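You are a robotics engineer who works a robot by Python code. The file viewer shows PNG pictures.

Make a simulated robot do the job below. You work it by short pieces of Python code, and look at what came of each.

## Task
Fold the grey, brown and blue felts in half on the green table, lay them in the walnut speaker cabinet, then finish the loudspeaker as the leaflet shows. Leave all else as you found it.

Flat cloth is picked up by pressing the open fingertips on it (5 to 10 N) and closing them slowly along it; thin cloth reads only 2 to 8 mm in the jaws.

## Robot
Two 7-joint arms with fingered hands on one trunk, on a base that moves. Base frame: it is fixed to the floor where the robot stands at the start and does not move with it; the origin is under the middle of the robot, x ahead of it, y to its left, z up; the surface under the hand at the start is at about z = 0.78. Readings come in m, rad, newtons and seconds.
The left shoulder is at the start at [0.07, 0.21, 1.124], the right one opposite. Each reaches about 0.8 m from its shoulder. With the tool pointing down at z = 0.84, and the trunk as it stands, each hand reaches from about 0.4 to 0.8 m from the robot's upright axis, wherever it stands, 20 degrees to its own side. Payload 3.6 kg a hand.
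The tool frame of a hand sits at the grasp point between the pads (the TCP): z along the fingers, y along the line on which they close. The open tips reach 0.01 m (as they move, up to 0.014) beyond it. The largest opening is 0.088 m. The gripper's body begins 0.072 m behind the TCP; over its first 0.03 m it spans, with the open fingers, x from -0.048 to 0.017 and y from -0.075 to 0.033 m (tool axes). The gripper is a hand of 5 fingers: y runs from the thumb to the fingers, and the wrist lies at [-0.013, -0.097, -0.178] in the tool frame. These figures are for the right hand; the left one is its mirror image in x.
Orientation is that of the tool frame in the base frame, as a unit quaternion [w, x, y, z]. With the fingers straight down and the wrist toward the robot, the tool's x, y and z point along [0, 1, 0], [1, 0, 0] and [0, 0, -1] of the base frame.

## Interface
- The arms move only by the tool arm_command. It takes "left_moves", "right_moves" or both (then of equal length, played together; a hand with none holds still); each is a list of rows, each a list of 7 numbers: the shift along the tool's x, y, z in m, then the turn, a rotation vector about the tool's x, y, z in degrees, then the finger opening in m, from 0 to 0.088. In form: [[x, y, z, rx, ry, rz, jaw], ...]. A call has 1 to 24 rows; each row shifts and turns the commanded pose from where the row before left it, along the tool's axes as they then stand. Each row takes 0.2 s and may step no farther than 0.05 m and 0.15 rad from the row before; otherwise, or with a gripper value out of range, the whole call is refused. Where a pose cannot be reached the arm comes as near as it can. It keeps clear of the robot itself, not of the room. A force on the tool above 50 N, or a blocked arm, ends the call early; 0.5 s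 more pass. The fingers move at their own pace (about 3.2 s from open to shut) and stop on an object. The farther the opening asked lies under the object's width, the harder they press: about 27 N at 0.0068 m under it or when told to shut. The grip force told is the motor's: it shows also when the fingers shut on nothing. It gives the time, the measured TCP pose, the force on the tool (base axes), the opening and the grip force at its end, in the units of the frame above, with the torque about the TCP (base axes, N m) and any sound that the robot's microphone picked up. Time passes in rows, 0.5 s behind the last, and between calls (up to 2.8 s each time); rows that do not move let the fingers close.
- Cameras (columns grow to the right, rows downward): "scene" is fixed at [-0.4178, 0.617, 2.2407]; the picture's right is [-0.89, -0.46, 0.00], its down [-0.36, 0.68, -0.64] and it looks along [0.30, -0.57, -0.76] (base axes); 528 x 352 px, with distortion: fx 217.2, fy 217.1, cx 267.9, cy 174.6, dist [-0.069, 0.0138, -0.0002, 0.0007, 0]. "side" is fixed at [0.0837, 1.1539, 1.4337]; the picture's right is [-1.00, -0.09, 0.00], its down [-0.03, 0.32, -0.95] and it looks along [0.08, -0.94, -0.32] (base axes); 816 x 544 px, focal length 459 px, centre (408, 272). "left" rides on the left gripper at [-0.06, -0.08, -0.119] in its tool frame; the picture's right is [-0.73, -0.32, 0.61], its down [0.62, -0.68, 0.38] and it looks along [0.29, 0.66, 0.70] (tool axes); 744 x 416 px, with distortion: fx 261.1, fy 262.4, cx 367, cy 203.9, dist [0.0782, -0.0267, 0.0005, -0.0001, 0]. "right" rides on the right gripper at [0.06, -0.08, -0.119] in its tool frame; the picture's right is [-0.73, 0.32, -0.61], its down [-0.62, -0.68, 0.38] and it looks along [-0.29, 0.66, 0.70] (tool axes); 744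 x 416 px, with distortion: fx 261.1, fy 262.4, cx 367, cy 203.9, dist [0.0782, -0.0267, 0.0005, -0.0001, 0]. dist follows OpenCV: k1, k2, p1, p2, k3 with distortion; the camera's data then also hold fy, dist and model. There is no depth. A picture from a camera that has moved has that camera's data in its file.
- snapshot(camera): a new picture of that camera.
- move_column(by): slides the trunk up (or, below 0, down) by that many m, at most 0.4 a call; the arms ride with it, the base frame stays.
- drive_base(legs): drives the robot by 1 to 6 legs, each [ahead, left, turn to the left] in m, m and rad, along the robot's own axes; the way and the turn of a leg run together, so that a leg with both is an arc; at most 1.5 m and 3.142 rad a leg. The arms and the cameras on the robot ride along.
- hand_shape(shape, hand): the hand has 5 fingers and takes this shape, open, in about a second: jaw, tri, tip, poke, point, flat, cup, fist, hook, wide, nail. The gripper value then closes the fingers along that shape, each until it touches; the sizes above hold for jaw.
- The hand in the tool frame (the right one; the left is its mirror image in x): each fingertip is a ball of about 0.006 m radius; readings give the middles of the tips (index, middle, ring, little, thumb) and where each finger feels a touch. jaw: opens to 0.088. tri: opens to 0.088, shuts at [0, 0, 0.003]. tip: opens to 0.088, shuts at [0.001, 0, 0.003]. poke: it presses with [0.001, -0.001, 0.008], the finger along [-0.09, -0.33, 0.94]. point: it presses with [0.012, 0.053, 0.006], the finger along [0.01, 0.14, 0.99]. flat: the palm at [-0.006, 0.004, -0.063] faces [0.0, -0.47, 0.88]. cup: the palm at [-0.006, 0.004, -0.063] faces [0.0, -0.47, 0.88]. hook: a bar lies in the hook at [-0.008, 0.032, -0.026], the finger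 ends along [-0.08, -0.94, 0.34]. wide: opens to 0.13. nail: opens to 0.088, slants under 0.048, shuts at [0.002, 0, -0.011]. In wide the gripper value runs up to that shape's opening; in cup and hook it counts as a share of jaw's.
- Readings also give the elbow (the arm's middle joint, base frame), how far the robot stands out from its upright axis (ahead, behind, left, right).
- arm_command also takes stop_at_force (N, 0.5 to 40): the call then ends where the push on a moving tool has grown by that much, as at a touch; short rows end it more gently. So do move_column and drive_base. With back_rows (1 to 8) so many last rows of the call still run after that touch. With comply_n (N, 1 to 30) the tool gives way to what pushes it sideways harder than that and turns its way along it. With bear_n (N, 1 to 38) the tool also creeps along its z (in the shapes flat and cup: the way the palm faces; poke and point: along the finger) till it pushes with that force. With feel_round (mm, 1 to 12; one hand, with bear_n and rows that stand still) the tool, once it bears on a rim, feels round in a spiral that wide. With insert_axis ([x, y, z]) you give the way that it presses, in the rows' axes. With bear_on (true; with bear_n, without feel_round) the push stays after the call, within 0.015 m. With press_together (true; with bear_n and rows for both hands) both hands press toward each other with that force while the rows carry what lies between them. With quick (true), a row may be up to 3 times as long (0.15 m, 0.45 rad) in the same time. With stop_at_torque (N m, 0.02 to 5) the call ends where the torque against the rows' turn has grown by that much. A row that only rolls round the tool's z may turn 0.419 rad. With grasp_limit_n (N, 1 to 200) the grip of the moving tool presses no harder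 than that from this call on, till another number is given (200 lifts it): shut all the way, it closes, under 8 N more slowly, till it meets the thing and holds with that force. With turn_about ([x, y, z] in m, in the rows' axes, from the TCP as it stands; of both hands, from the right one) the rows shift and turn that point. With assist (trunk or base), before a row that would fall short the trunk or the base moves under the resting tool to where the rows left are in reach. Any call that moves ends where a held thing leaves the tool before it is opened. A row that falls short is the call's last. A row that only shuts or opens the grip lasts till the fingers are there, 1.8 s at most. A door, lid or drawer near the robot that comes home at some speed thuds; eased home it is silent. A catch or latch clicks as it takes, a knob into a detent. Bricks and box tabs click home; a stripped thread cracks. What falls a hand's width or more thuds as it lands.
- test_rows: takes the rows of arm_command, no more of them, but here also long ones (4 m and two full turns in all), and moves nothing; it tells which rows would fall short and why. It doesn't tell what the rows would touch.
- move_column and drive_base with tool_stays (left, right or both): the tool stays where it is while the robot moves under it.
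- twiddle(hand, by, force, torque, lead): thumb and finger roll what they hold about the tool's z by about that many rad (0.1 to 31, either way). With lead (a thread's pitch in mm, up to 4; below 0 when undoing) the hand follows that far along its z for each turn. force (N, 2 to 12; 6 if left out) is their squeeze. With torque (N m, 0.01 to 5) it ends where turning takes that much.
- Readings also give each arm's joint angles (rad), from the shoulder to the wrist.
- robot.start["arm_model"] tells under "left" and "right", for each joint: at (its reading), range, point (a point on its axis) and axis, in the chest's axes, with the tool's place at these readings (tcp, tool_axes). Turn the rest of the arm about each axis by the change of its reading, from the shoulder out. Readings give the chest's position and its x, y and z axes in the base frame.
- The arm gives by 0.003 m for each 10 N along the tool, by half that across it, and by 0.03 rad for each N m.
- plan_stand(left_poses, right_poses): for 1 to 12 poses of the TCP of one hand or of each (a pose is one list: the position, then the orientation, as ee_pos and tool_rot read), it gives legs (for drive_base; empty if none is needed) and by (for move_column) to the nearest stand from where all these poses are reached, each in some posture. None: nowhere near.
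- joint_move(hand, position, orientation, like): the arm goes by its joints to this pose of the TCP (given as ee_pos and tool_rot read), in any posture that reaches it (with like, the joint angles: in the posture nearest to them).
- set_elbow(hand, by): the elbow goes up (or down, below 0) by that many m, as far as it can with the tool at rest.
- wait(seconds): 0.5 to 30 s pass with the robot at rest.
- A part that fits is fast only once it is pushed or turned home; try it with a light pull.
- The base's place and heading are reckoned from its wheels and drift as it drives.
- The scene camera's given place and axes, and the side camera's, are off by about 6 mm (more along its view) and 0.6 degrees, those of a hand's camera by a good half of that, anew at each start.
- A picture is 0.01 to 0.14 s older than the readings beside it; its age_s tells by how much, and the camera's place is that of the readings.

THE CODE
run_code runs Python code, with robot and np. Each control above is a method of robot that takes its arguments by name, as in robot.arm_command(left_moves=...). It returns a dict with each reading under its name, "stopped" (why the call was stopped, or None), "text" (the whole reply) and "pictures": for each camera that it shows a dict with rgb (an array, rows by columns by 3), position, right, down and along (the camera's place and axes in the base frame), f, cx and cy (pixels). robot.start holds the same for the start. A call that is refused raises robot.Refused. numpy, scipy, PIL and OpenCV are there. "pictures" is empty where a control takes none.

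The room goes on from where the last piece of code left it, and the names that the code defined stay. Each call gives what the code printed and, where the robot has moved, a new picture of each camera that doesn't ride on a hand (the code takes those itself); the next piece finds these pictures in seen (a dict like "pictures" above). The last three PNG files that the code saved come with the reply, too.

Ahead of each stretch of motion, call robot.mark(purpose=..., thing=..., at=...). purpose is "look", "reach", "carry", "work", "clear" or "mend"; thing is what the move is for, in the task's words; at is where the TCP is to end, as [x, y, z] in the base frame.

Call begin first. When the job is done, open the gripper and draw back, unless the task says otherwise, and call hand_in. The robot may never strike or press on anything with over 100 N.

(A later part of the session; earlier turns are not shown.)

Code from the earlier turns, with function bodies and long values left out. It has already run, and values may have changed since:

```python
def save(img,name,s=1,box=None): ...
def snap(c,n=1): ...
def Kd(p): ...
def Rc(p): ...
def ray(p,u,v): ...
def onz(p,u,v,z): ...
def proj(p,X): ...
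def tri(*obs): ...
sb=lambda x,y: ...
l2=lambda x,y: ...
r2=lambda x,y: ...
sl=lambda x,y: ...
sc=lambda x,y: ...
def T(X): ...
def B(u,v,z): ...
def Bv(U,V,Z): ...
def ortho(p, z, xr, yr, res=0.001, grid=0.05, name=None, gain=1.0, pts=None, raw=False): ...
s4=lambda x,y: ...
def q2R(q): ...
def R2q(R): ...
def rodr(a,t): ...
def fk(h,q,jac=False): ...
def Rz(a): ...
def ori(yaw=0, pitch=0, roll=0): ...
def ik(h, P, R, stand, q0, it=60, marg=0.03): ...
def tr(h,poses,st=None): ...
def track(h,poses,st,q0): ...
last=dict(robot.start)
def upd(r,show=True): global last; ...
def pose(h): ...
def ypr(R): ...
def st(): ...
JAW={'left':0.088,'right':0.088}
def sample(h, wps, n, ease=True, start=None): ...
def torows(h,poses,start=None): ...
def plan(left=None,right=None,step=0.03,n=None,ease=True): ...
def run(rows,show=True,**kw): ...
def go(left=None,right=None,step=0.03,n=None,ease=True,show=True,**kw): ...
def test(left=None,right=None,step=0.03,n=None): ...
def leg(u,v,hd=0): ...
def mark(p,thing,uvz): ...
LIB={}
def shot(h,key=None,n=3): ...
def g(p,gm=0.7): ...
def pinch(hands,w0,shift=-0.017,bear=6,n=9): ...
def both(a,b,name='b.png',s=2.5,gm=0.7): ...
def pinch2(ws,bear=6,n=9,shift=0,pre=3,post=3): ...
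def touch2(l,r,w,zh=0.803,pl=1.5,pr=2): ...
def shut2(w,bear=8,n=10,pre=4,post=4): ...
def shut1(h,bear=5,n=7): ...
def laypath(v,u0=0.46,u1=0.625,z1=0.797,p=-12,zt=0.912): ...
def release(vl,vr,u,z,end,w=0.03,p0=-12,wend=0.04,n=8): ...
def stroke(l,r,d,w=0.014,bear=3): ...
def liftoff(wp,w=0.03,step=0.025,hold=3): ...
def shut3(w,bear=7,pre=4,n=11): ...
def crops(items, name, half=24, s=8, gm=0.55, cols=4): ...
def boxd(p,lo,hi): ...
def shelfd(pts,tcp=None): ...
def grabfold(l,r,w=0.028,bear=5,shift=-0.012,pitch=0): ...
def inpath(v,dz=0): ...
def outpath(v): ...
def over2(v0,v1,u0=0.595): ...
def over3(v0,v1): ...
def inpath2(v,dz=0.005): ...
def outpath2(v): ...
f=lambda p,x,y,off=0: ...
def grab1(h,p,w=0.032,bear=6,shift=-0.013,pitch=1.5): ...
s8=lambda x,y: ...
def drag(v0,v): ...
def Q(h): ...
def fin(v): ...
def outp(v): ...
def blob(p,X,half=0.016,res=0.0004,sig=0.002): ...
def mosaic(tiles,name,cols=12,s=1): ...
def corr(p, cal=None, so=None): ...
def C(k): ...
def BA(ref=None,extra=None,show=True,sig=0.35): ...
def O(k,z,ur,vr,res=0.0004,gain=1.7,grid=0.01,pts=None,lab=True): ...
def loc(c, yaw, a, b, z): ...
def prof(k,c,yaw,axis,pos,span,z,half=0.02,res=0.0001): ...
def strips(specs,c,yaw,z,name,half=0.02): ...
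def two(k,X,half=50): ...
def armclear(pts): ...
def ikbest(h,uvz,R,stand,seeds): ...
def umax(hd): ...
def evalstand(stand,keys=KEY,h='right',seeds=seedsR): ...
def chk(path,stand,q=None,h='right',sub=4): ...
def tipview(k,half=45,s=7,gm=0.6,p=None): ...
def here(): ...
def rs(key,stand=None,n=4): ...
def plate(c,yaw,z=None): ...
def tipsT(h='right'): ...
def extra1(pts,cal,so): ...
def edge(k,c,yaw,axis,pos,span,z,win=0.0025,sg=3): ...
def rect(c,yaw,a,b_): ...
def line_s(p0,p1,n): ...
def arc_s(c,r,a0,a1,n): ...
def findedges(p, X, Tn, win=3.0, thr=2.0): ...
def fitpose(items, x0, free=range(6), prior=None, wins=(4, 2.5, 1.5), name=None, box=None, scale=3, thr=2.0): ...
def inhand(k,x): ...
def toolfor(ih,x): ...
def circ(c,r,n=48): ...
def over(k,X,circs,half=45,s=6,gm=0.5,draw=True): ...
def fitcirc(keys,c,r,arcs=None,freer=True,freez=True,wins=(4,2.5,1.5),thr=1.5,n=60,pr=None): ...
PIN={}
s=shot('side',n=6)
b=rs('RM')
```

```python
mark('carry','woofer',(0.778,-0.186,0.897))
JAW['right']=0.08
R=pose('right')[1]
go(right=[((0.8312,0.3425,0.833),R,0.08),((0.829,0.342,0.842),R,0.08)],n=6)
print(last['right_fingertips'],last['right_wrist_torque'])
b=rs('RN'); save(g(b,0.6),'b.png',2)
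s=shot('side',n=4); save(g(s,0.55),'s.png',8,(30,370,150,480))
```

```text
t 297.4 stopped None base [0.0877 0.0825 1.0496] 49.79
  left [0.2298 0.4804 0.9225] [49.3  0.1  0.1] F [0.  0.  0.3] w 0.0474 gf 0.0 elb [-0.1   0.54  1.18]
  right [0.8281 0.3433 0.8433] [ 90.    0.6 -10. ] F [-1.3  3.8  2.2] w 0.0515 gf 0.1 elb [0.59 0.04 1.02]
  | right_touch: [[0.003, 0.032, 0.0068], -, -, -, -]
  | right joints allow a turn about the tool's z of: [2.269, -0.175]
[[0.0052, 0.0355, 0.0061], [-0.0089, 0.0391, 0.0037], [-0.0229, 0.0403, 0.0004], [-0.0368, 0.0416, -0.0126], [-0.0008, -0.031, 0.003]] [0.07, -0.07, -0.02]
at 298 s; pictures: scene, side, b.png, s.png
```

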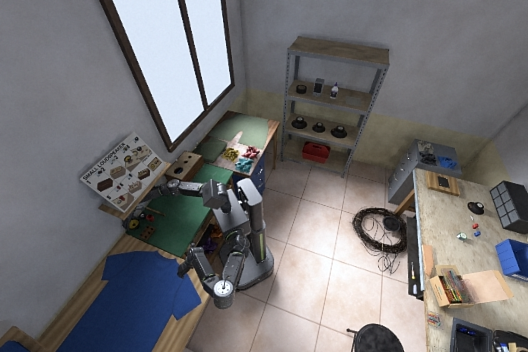

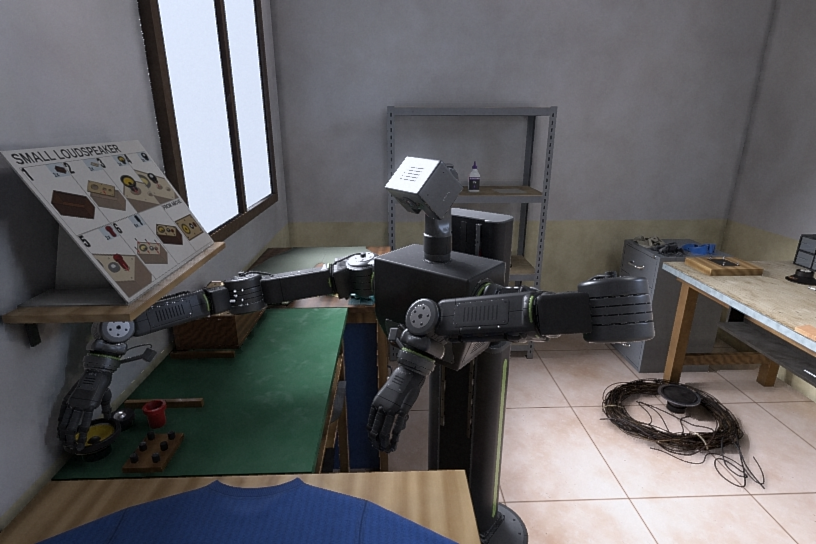

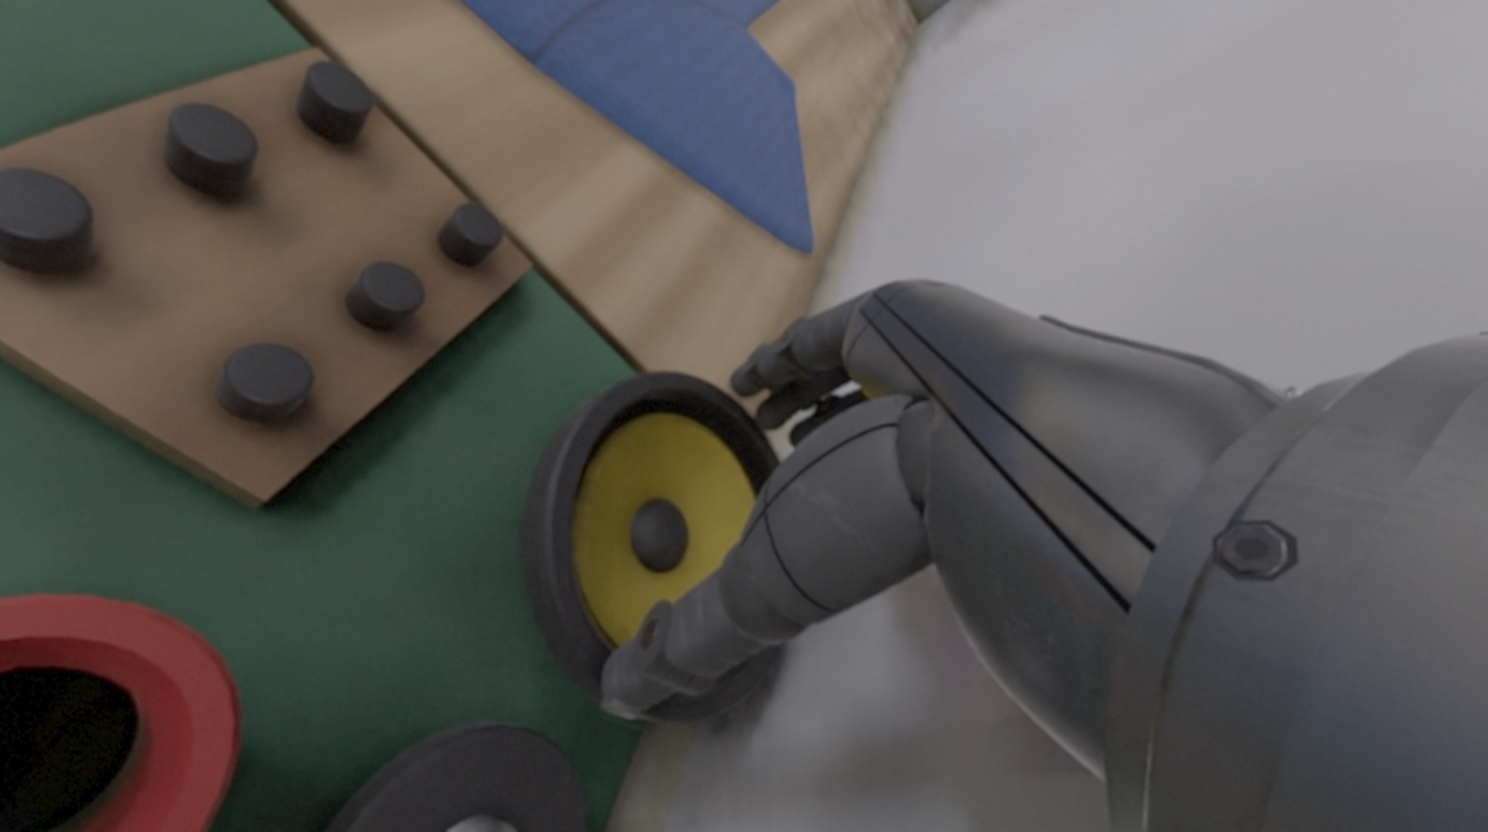

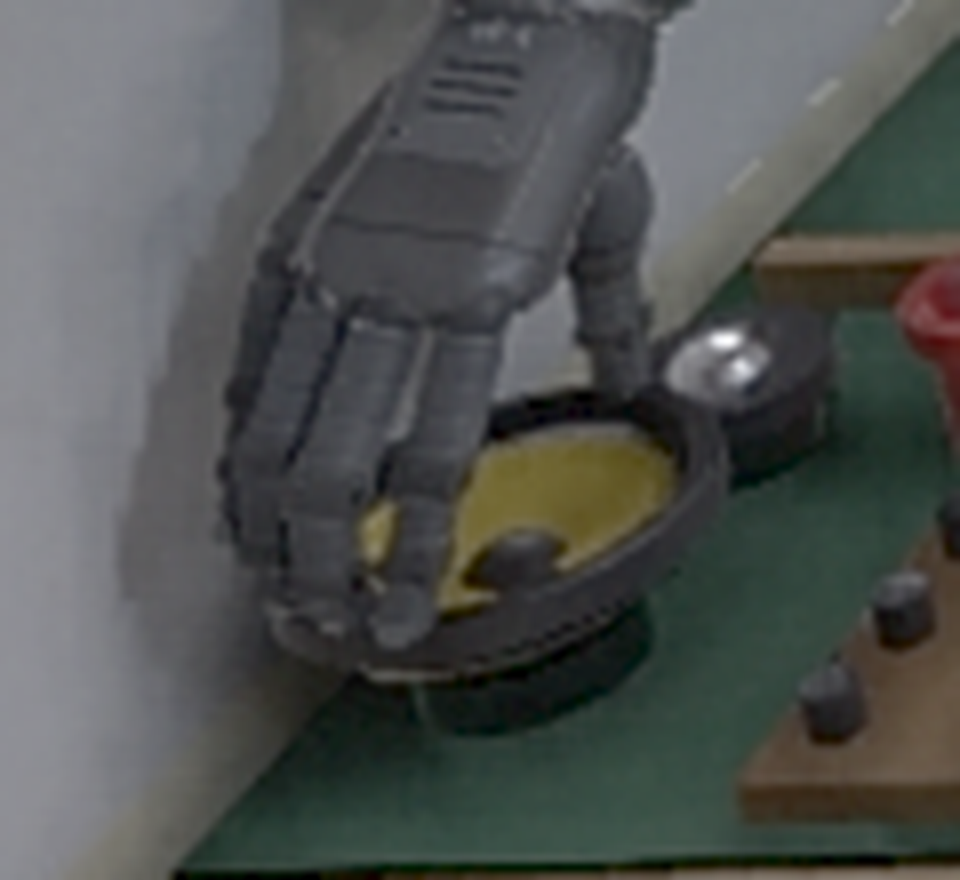

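```python
def intool(k,px,x=0.0):
    p=corr(LIB[k]); Pt,Rt=LIB[k]['tool']; o,d=ray(p,*px); o=Rt.T@(o-Pt); d=Rt.T@d; return (o+d*(x-o[0])/d[0]).round(4)
for k,px in [('RM',(320,341)),('RL',(323.5,351)),('RK',(327,348)),('RN',(327,313)),('Ry',(336,295)),('Rw',(329,310))]:
    print(k,'IP joint',intool(k,px,0.007),'tip',LIB[k]['tips'][4])
WS=arc_s((0,0,0),0.0478,50,150,30)+arc_s((0,0,-0.0085),0.037,30,210,40)+arc_s((0,0,-0.0125),0.0478,150,215,25)+arc_s((0,0,-0.0205),0.0105,0,350,24)
for k in ['RK','RM','RN']:
    xw=fitpose([(C(k),WS)],[0.834,0.343 if k!='RN' else 0.337,0.8305,0,0,0],free=[0,1,2,3,4],wins=(6,4,2.5,1.5),name=f'o{k}.png',scale=4,thr=1.2)
```

```text
RM IP joint [ 0.007  -0.0538 -0.0194] tip [ 0.0001 -0.0544 -0.0015]
RL IP joint [ 0.007  -0.0569 -0.0249] tip [-0.0009 -0.059  -0.0042]
RK IP joint [ 0.007  -0.0561 -0.0264] tip [ 0.     -0.0667 -0.0091]
RN IP joint [ 0.007  -0.0453 -0.014 ] tip [-0.0008 -0.031   0.003 ]
Ry IP joint [ 0.007  -0.0351 -0.0161] tip [-0.0001 -0.024   0.0026]
Rw IP joint [ 0.007  -0.0413 -0.0152] tip [-0.0004 -0.0361  0.0029]
pose [0.8325 0.3408 0.8344] [-1.47 -0.06  0.  ] sd mm [0.1  0.25 0.31] [0.24 0.21 0.  ] n 99 med px 0.19
pose [0.8333 0.3385 0.8352] [-1.66  0.22  0.  ] sd mm [0.1  0.29 0.31] [0.24 0.29 0.  ] n 93 med px 0.26
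pose [0.8346 0.3348 0.8368] [-2.16  1.07  0.  ] sd mm [0.14 0.35 0.45] [0.29 0.3  0.  ] n 99 med px 0.27
at 298 s; pictures: oRK.png, oRM.png, oRN.png
```

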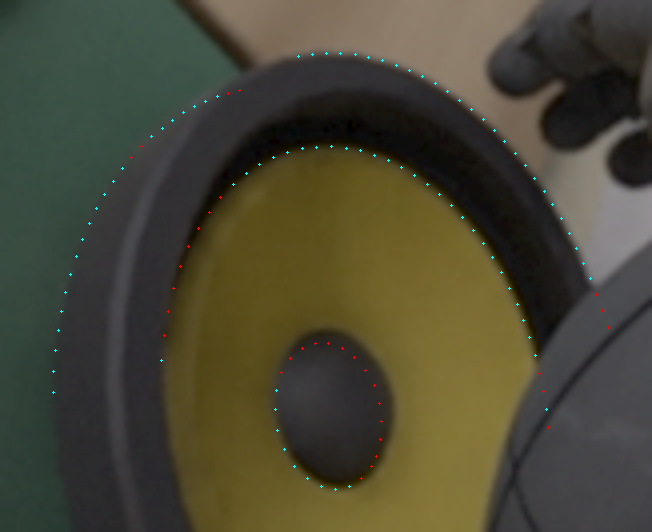

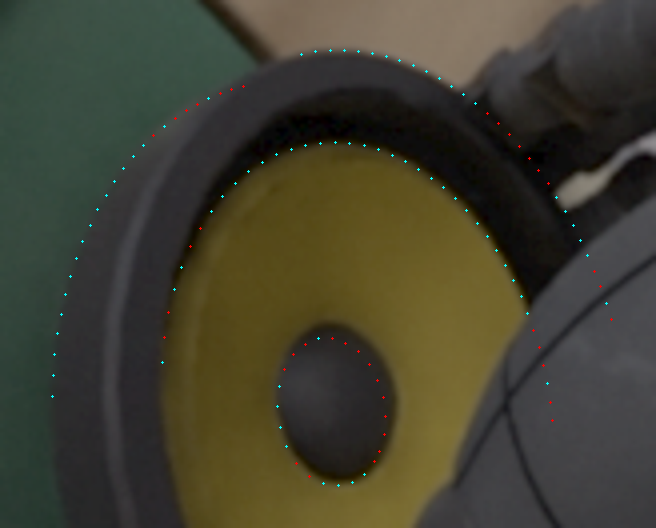

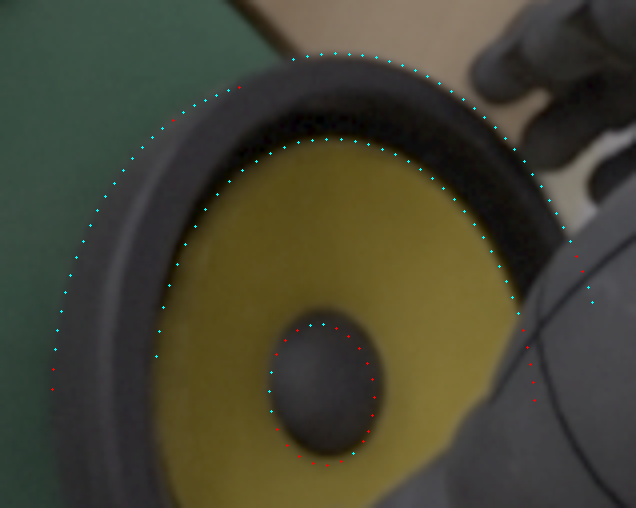

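```python
r=robot.snapshot(camera='right'); print(r['text'][:1500])
if 'right_ee_pos' in r: upd({k:v for k,v in r.items() if k!='pictures'})
print('yellow'); y=fitcirc(['RI','Rx','Rw','Lp','Lg'],(0.8325,0.342,0.823),0.037,[(100,200),(20,160),(20,160),(-70,70),(-70,70)])
print('outer top'); y=fitcirc(['RI','Rx','Rw','Lp','Lg'],(0.8325,0.342,0.831),0.048,[(110,150),(20,160),(20,160),(-80,80),(-80,80)])
b=rs('RO'); save(g(b,0.6),'b.png',2)
```

```text
taken
yellow
circle [0.8335 0.3422 0.8242 0.0347] n 281 med 0.13
outer top
circle [0.8334 0.3428 0.83   0.0488] n 298 med 0.19
at 298 s; pictures: b.png
```

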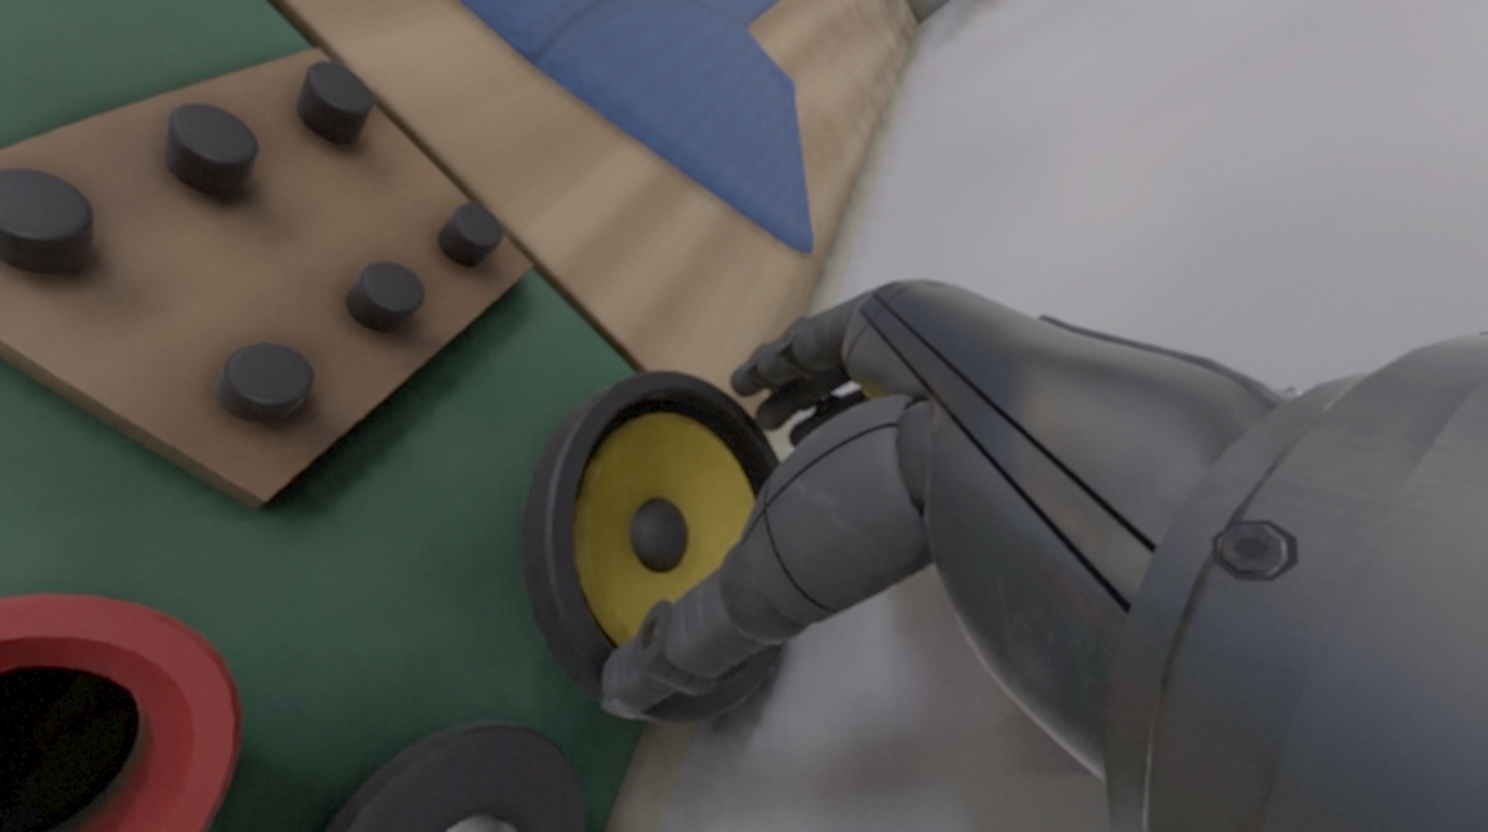

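```python
for k in ['RK','RM','RO']:
    v0=0.343 if k!='RO' else 0.338
    a1=fitcirc([k],(0.835,v0,0.8305),0.0485,[(45,150)],freez=False,freer=False,wins=(6,4,2.5,1.5)); a2=fitcirc([k],(0.835,v0,0.8242),0.035,[(30,140)],freez=False,freer=False,wins=(6,4,2.5,1.5))
w=a1[:3]
mosaic([over('RO',w,[(w,0.0485),(w-[0,0,0.012],0.0485),(w-[0,0,0.0063],0.035)],100,5)],'o.png',1)
```

```text
circle [0.8342 0.3437 0.8305 0.0485] n 56 med 0.09
circle [0.8326 0.3438 0.8242 0.035 ] n 58 med 0.29
circle [0.8354 0.3421 0.8305 0.0485] n 42 med 0.17
circle [0.8336 0.3419 0.8242 0.035 ] n 53 med 0.2
circle [0.8367 0.3389 0.8305 0.0485] n 55 med 0.11
circle [0.8349 0.3392 0.8242 0.035 ] n 57 med 0.18
at 298 s; pictures: o.png
```

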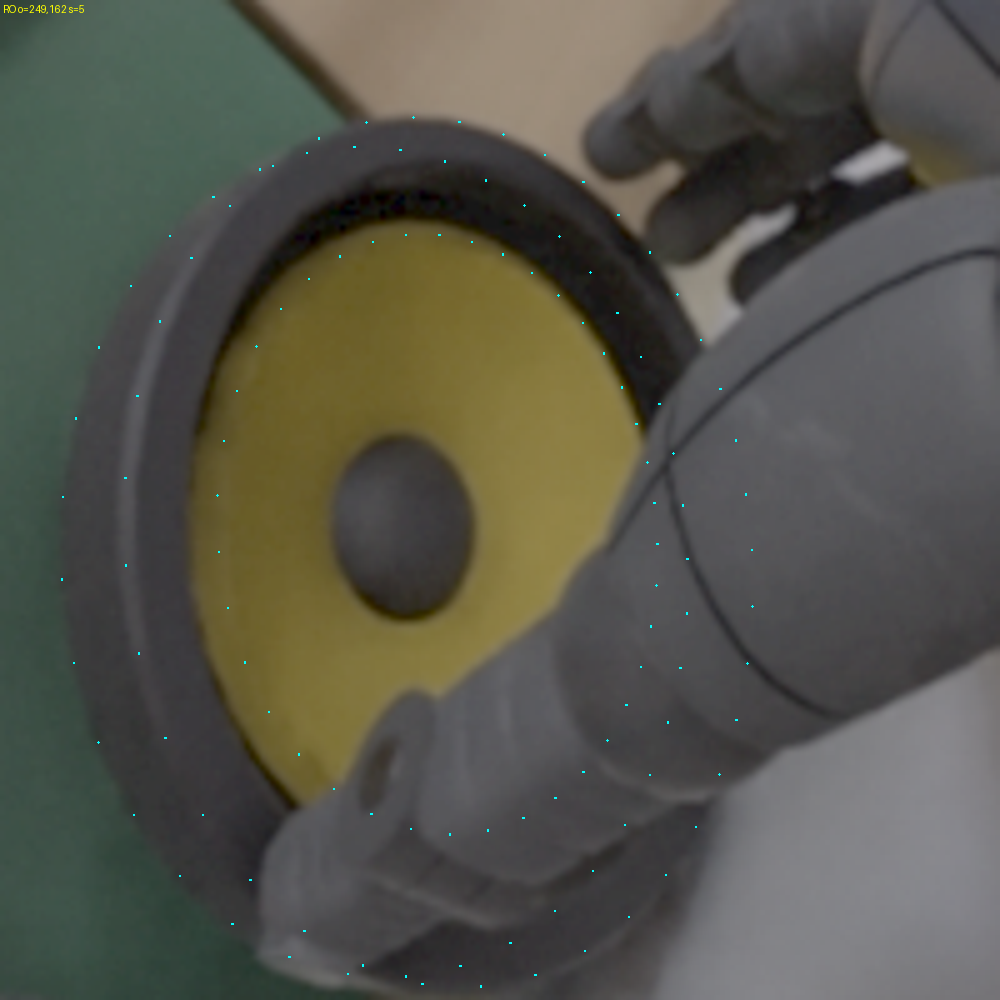

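```python
mark('mend','woofer',(0.832,0.3415,0.8165))
upd(robot.arm_command(right_moves=[[0,0,0,0,0,0,0.122]]),False); JAW['right']=0.122
print(last['right_gripper_width'],T(pose('right')[0]))
go(right=[((0.832,0.3415,0.8165),ori(90,0,-10),0.122)],n=5)
print(last['right_fingertips'])
if not last['stopped'] and 'right_touch' not in last['text']:
    r=upd(robot.arm_command(right_moves=[[0,0,0,0,0,0,0.075]]*3,grasp_limit_n=200)); JAW['right']=0.075
    print(last['right_fingertips'],last['right_wrist_torque']); print(tipsT())
b=rs('RP'); save(g(b,0.6),'b.png',2)
```

```text
0.1227 [0.8291 0.341  0.8403]
t 300.6 stopped None base [0.0877 0.0825 1.0495] 49.79
  left [0.2307 0.4802 0.9223] [49.2 -0.   0.1] F [-0.1 -0.2  0.1] w 0.0474 gf 0.0 elb [-0.1   0.54  1.18]
  right [0.8318 0.3422 0.8166] [ 90.  -0. -10.] F [0.2 0.8 0.9] w 0.1229 gf 0.1 elb [0.59 0.05 1.01]
  | right joints allow a turn about the tool's z of: [2.269, -0.175]
[[0.0042, 0.0655, -0.0087], [-0.0093, 0.0674, -0.0078], [-0.0226, 0.067, -0.0121], [-0.0382, 0.0641, -0.029], [0.0002, -0.0679, -0.0094]]
t 302.4 stopped None base [0.0877 0.0825 1.0495] 49.79
  left [0.2303 0.4804 0.9222] [49.2 -0.   0.1] F [-0.3  0.2  0.1] w 0.0474 gf 0.0 elb [-0.09  0.54  1.18]
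  right [0.8316 0.3428 0.8183] [ 89.9  -0.2 -10. ] F [1.2 2.  4.7] w 0.1011 gf 13.7 elb [0.59 0.05 1.01]
  | left_mean force: [-0.29, 0.07, -0.02]
  | right_mean force: [-0.4, 0.81, 2.63]
  | right_touch: [[0.0058, 0.0437, -0.016], [-0.0084, 0.0448, -0.0018], [-0.0228, 0.043, -0.0004], -, [-0.0019, -0.0487, -0.0131]]
  | right joints allow a turn about the tool's z of: [2.269, -0.175]
[[0.0061, 0.0525, 0.0012], [-0.0085, 0.0495, 0.0025], [-0.0233, 0.0467, 0.0], [-0.0352, 0.0448, -0.0149], [-0.0001, -0.0568, -0.0034]] [-0.12, 0.06, 0.02]
[[0.8258 0.3954 0.8159]
 [0.8404 0.3923 0.8172]
 [0.8546 0.3895 0.8222]
 [0.8637 0.3877 0.839 ]
 [0.831  0.2861 0.8218]]
at 302 s; pictures: scene, side, b.png
```

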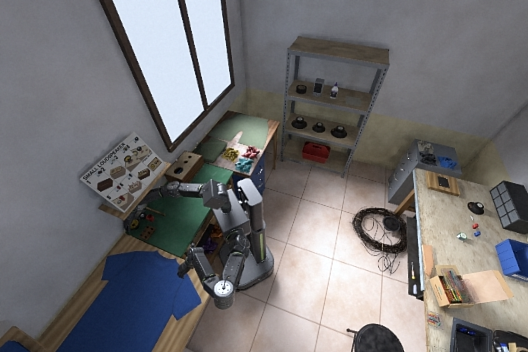

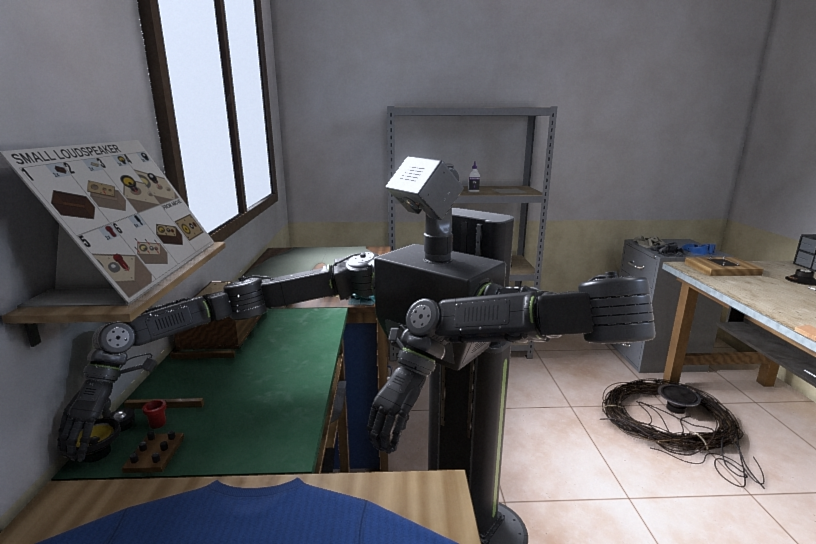

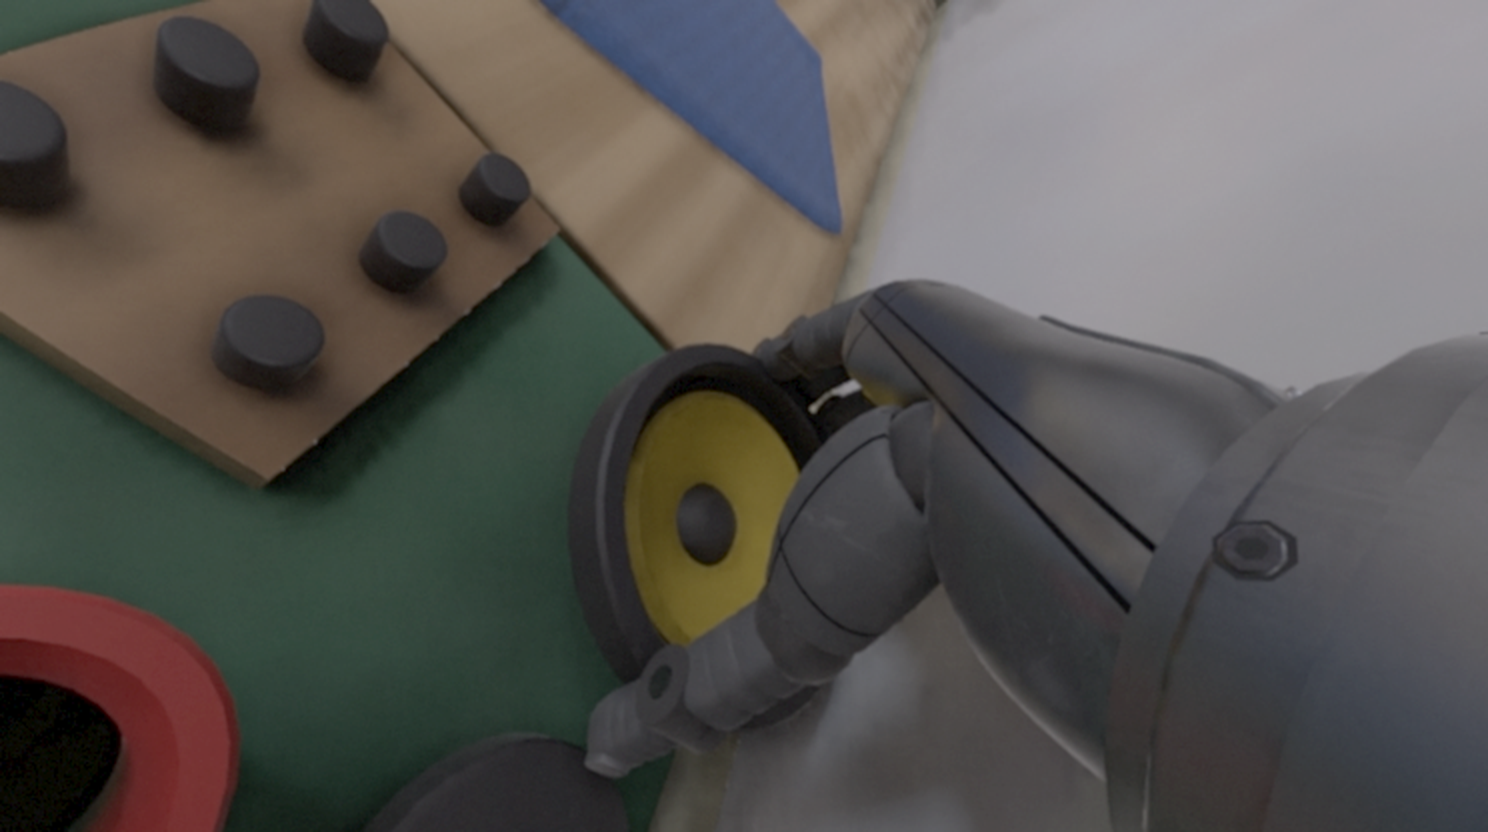

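```python
mark('carry','woofer',(0.778,-0.186,0.895))
R=pose('right')[1]
rows=torows('right',[(B(0.8316-0.0004*i,0.3428-0.0002*i,0.8183+dz),R,0.075) for i,dz in enumerate((0.001,0.003,0.0055,0.008,0.010))])+[[0,0,0,0,0,0,0.075]]*2
r=run({'right_moves':rows}); print(last['right_fingertips'],last['right_wrist_torque'])
b=rs('RQ'); save(g(b,0.6),'b.png',2)
s=shot('side',n=4); save(g(s,0.55),'s.png',8,(30,370,150,480))
```

```text
t 304.5 stopped None base [0.0876 0.0825 1.0495] 49.79
  left [0.2298 0.4804 0.9223] [49.3 -0.   0.1] F [-0.3  0.  -0.4] w 0.0474 gf 0.2 elb [-0.1   0.54  1.18]
  right [0.8295 0.3423 0.8284] [ 90.   -0.1 -10.1] F [0.1 2.8 5.2] w 0.0848 gf 26.5 elb [0.59 0.05 1.01]
  | left_mean force: [-0.36, 0.12, -0.39]
  | right_mean force: [-0.1, 2.31, 3.14]
  | right_touch: [[0.0047, 0.0398, -0.0134], [-0.0089, 0.0433, -0.0009], [-0.0224, 0.0418, 0.0006], -, [-0.0012, -0.0506, -0.0004]]
  | right joints allow a turn about the tool's z of: [2.269, -0.175]
[[0.0053, 0.0471, 0.0032], [-0.0081, 0.0462, 0.0041], [-0.0231, 0.0454, -0.0005], [-0.0352, 0.0448, -0.0149], [-0.0015, -0.0548, -0.0016]] [-0.03, -0.04, 0.01]
at 304 s; pictures: scene, side, b.png, s.png
```

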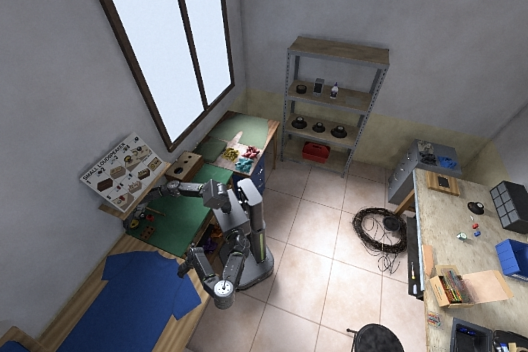

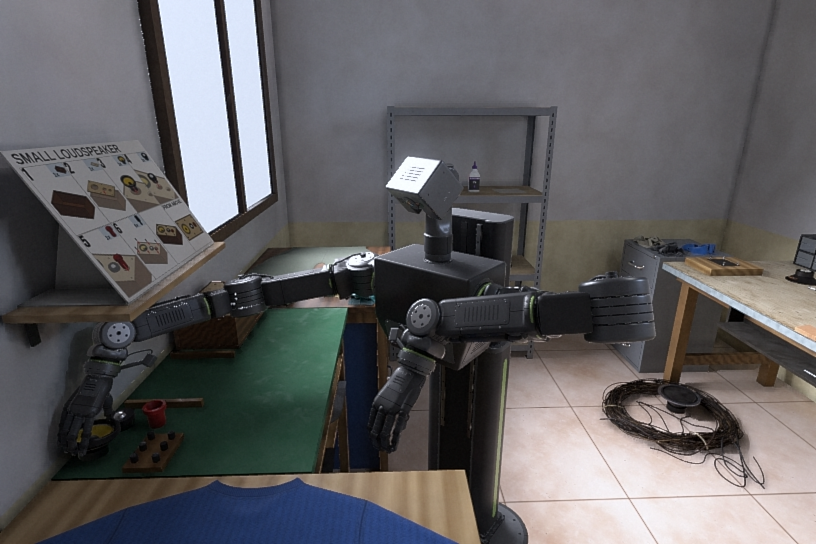

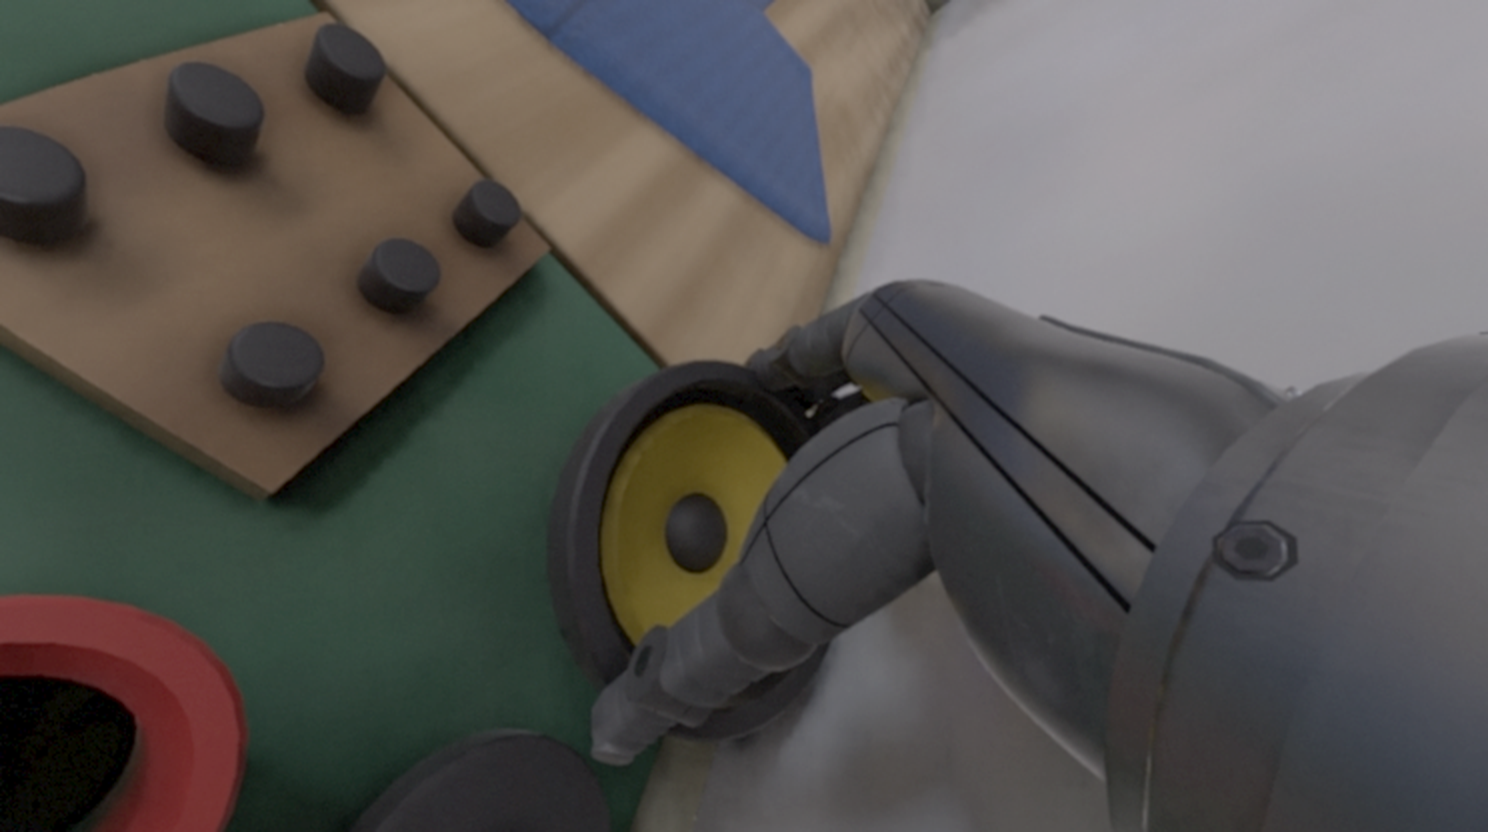

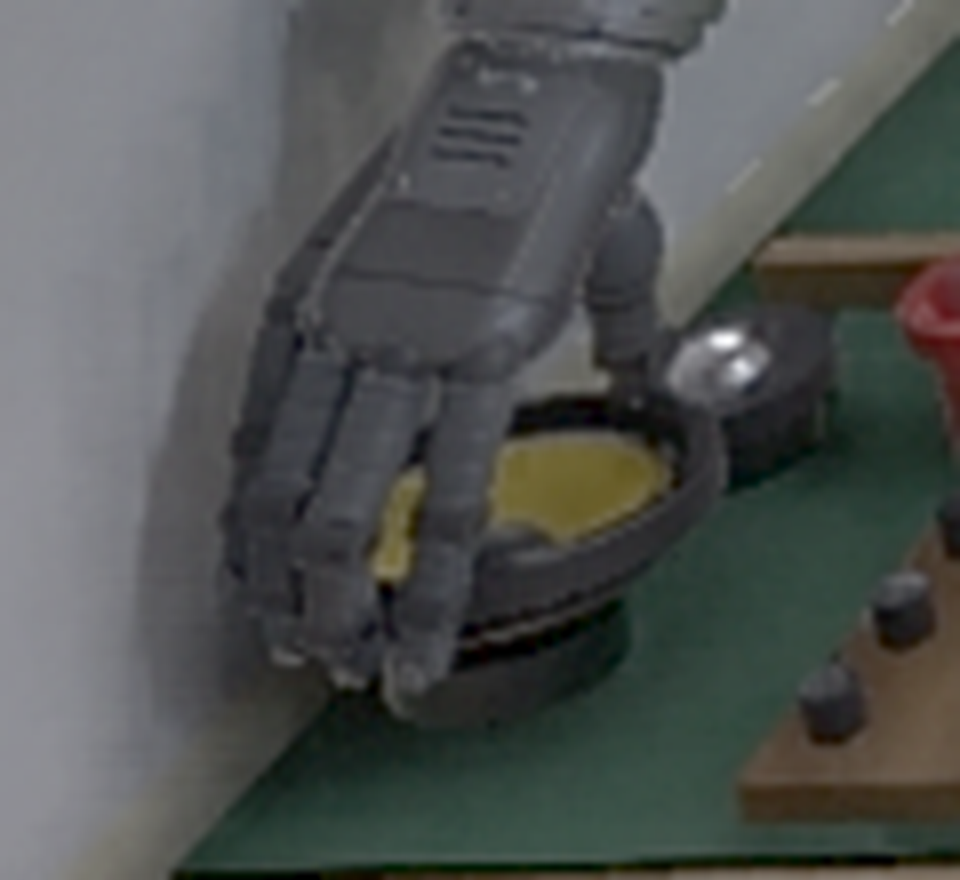

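```python
mark('mend','woofer',(0.82,0.335,0.848))
r=upd(robot.arm_command(right_moves=[[0,0,0.002,0,0,0,0.10],[0,0,0.002,0,0,0,0.11],[0,0,0,0,0,0,0.118],[0,0,0,0,0,0,0.118],[0,0,0,0,0,0,0.118],[0,0,0,0,0,0,0.118]])); JAW['right']=0.118
print(last['right_fingertips'])
go(right=[((0.829,0.3405,0.842),ori(90,0,-10),0.118),((0.812,0.325,0.853),ori(75,4,-7),0.11)],step=0.018)
b=rs('RR'); save(g(b,0.6),'b.png',2)
a1=fitcirc(['RR'],(0.836,0.336,0.8305),0.0485,[(60,150)],freez=False,freer=False,wins=(8,6,4,2.5,1.5))
w=a1[:3]; mosaic([over('RR',w,[(w,0.0485),(w-[0,0,0.012],0.0485),(w-[0,0,0.010],0.040),(w,0.040)],100,5)],'o.png',1)
```

```text
t 306.6 stopped None base [0.0877 0.0825 1.0495] 49.79
  left [0.2306 0.4802 0.9224] [49.2 -0.   0.1] F [-0.5  0.2 -0.2] w 0.0474 gf 0.0 elb [-0.1   0.54  1.18]
  right [0.831  0.3411 0.8219] [ 89.9  -0.2 -10. ] F [-0.2  0.1  1. ] w 0.1178 gf 0.0 elb [0.59 0.05 1.01]
  | left_mean force: [-0.38, 0.05, -0.17]
  | right_mean force: [-0.09, 0.12, 0.8]
  | right joints allow a turn about the tool's z of: [2.269, -0.175]
[[0.0042, 0.0639, -0.0068], [-0.0091, 0.065, -0.0065], [-0.024, 0.0654, -0.0089], [-0.0374, 0.0597, -0.0266], [0.0004, -0.0651, -0.0079]]
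t 308.6 stopped None base [0.0877 0.0825 1.0487] 49.79
  left [0.2307 0.4801 0.9224] [49.2 -0.   0.1] F [-0.2  0.  -0.3] w 0.0474 gf 0.2 elb [-0.1   0.54  1.18]
  right [0.8118 0.3249 0.8534] [75.   4.3 -7. ] F [-0.6  1.   0.3] w 0.1102 gf 0.0 elb [ 0.6  -0.02  1.02]
  | right joints allow a turn about the tool's z of: [2.094, -0.698]
circle [0.8375 0.3423 0.8305 0.0485] n 62 med 0.1
at 309 s; pictures: scene, side, b.png, o.png
```

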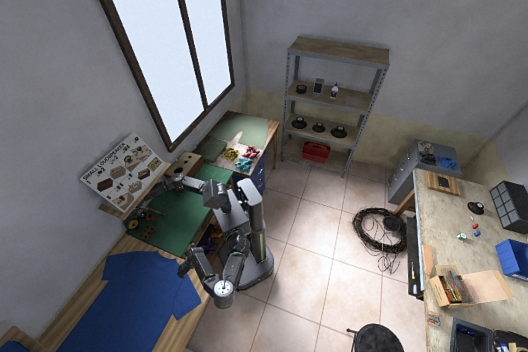

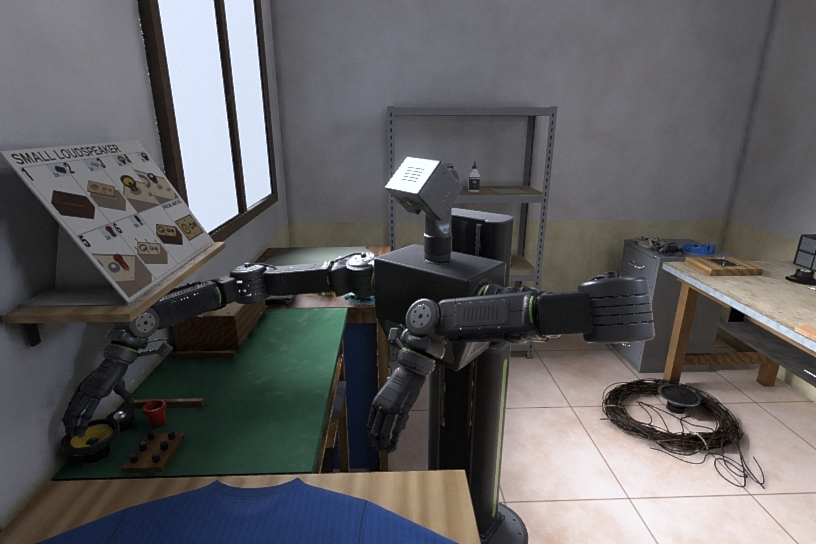

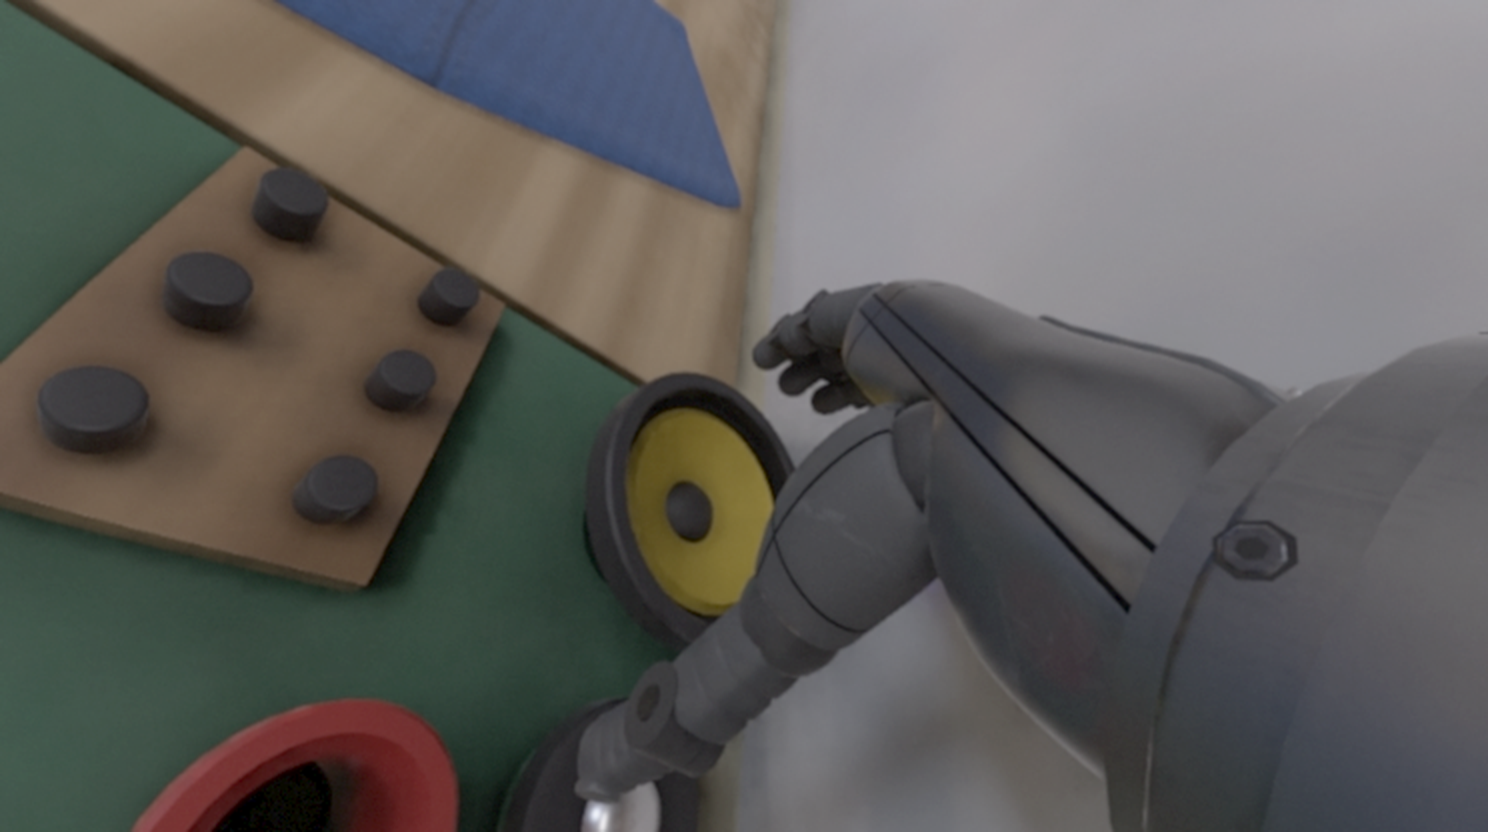

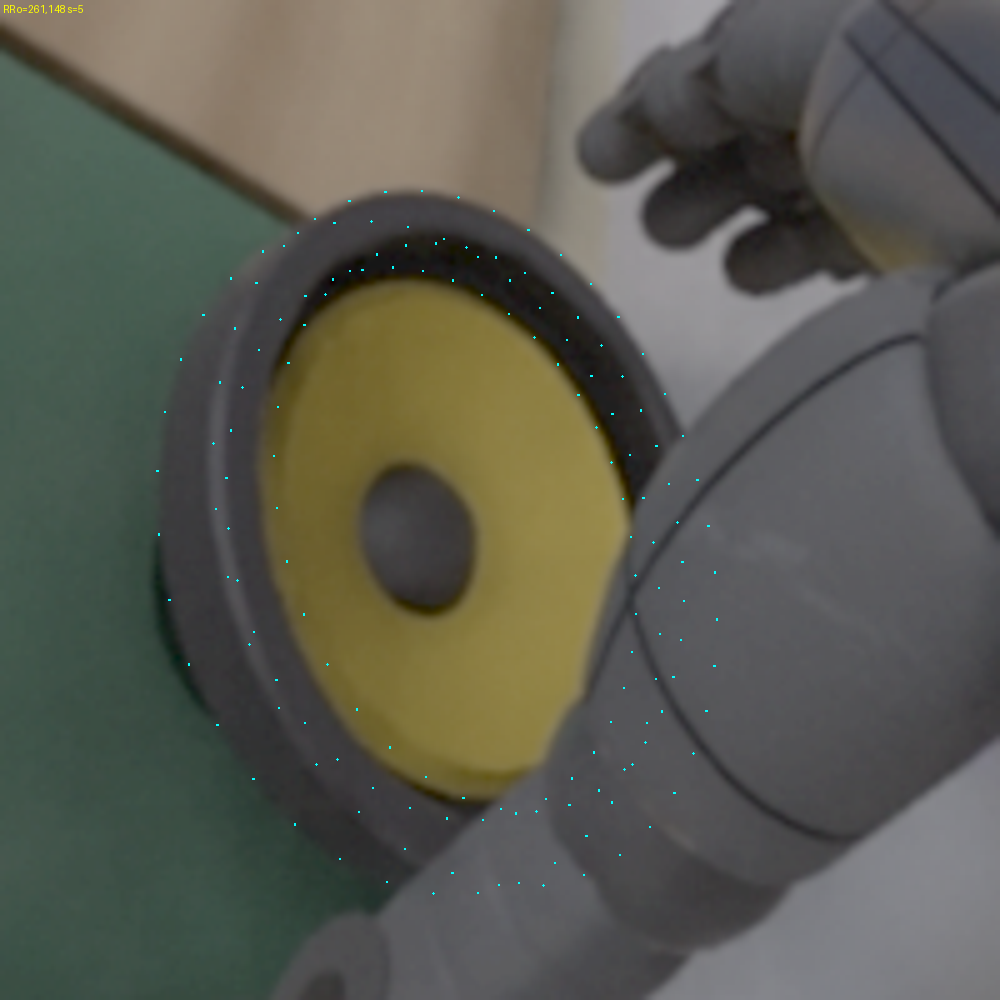

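```python
mark('reach','woofer',(0.803,0.3134,0.827))
upd(robot.hand_shape(shape='tri',hand='right'),False); JAW['right']=0.08
wc=np.array([0.8375,0.3423]); yw=40; dirv=np.array([np.cos(np.radians(yw)),np.sin(np.radians(yw))]); gp=wc-0.0452*dirv; print(gp)
RW=ori(yw,14,0)
JAW['right']=0.05
go(right=[((0.803,0.316,0.853),ori(55,9,-3),0.024),((gp[0],gp[1],0.846),RW,0.024)],n=10)
print(last['right_fingertips']); tp=tipsT(); print(tp)
b=rs('RS'); save(g(b,0.6),'b.png',2)
a1=fitcirc(['RS'],(wc[0],wc[1],0.8305),0.0485,[(50,130)],freez=False,freer=False)
mosaic([O('RS',0.831,(0.76,0.89),(0.27,0.40),0.0002,pts=[(wc[0],wc[1],0.048),(wc[0],wc[1],0.0415)]+[(t[0],t[1],0.006) for t in tp[[0,1,4]]])],'o.png',1)
```

```text
[0.8029 0.3132]
t 312.0 stopped None base [0.0877 0.0825 1.0487] 49.79
  left [0.2307 0.4802 0.9223] [49.2 -0.   0.1] F [-0.3  0.3 -0.1] w 0.0474 gf 0.2 elb [-0.1   0.54  1.18]
  right [0.8035 0.3136 0.8467] [40.  14.   0.1] F [-0.1  0.6  0.7] w 0.0226 gf 0.1 elb [ 0.59 -0.06  1.01]
  | right joints allow a turn about the tool's z of: [1.745, -1.571]
[[0.0073, 0.0181, 0.0031], [-0.007, 0.0175, 0.0034], [-0.0214, -0.0061, -0.0468], [-0.0304, -0.0067, -0.0519], [-0.0006, -0.0175, 0.0024]]
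[[0.8129 0.331  0.8481]
 [0.8217 0.3197 0.8476]
 [0.8041 0.286  0.8906]
 [0.8085 0.278  0.8954]
 [0.7913 0.3026 0.8401]]
circle [0.8377 0.3427 0.8305 0.0485] n 62 med 0.1
at 312 s; pictures: scene, side, b.png, o.png
```

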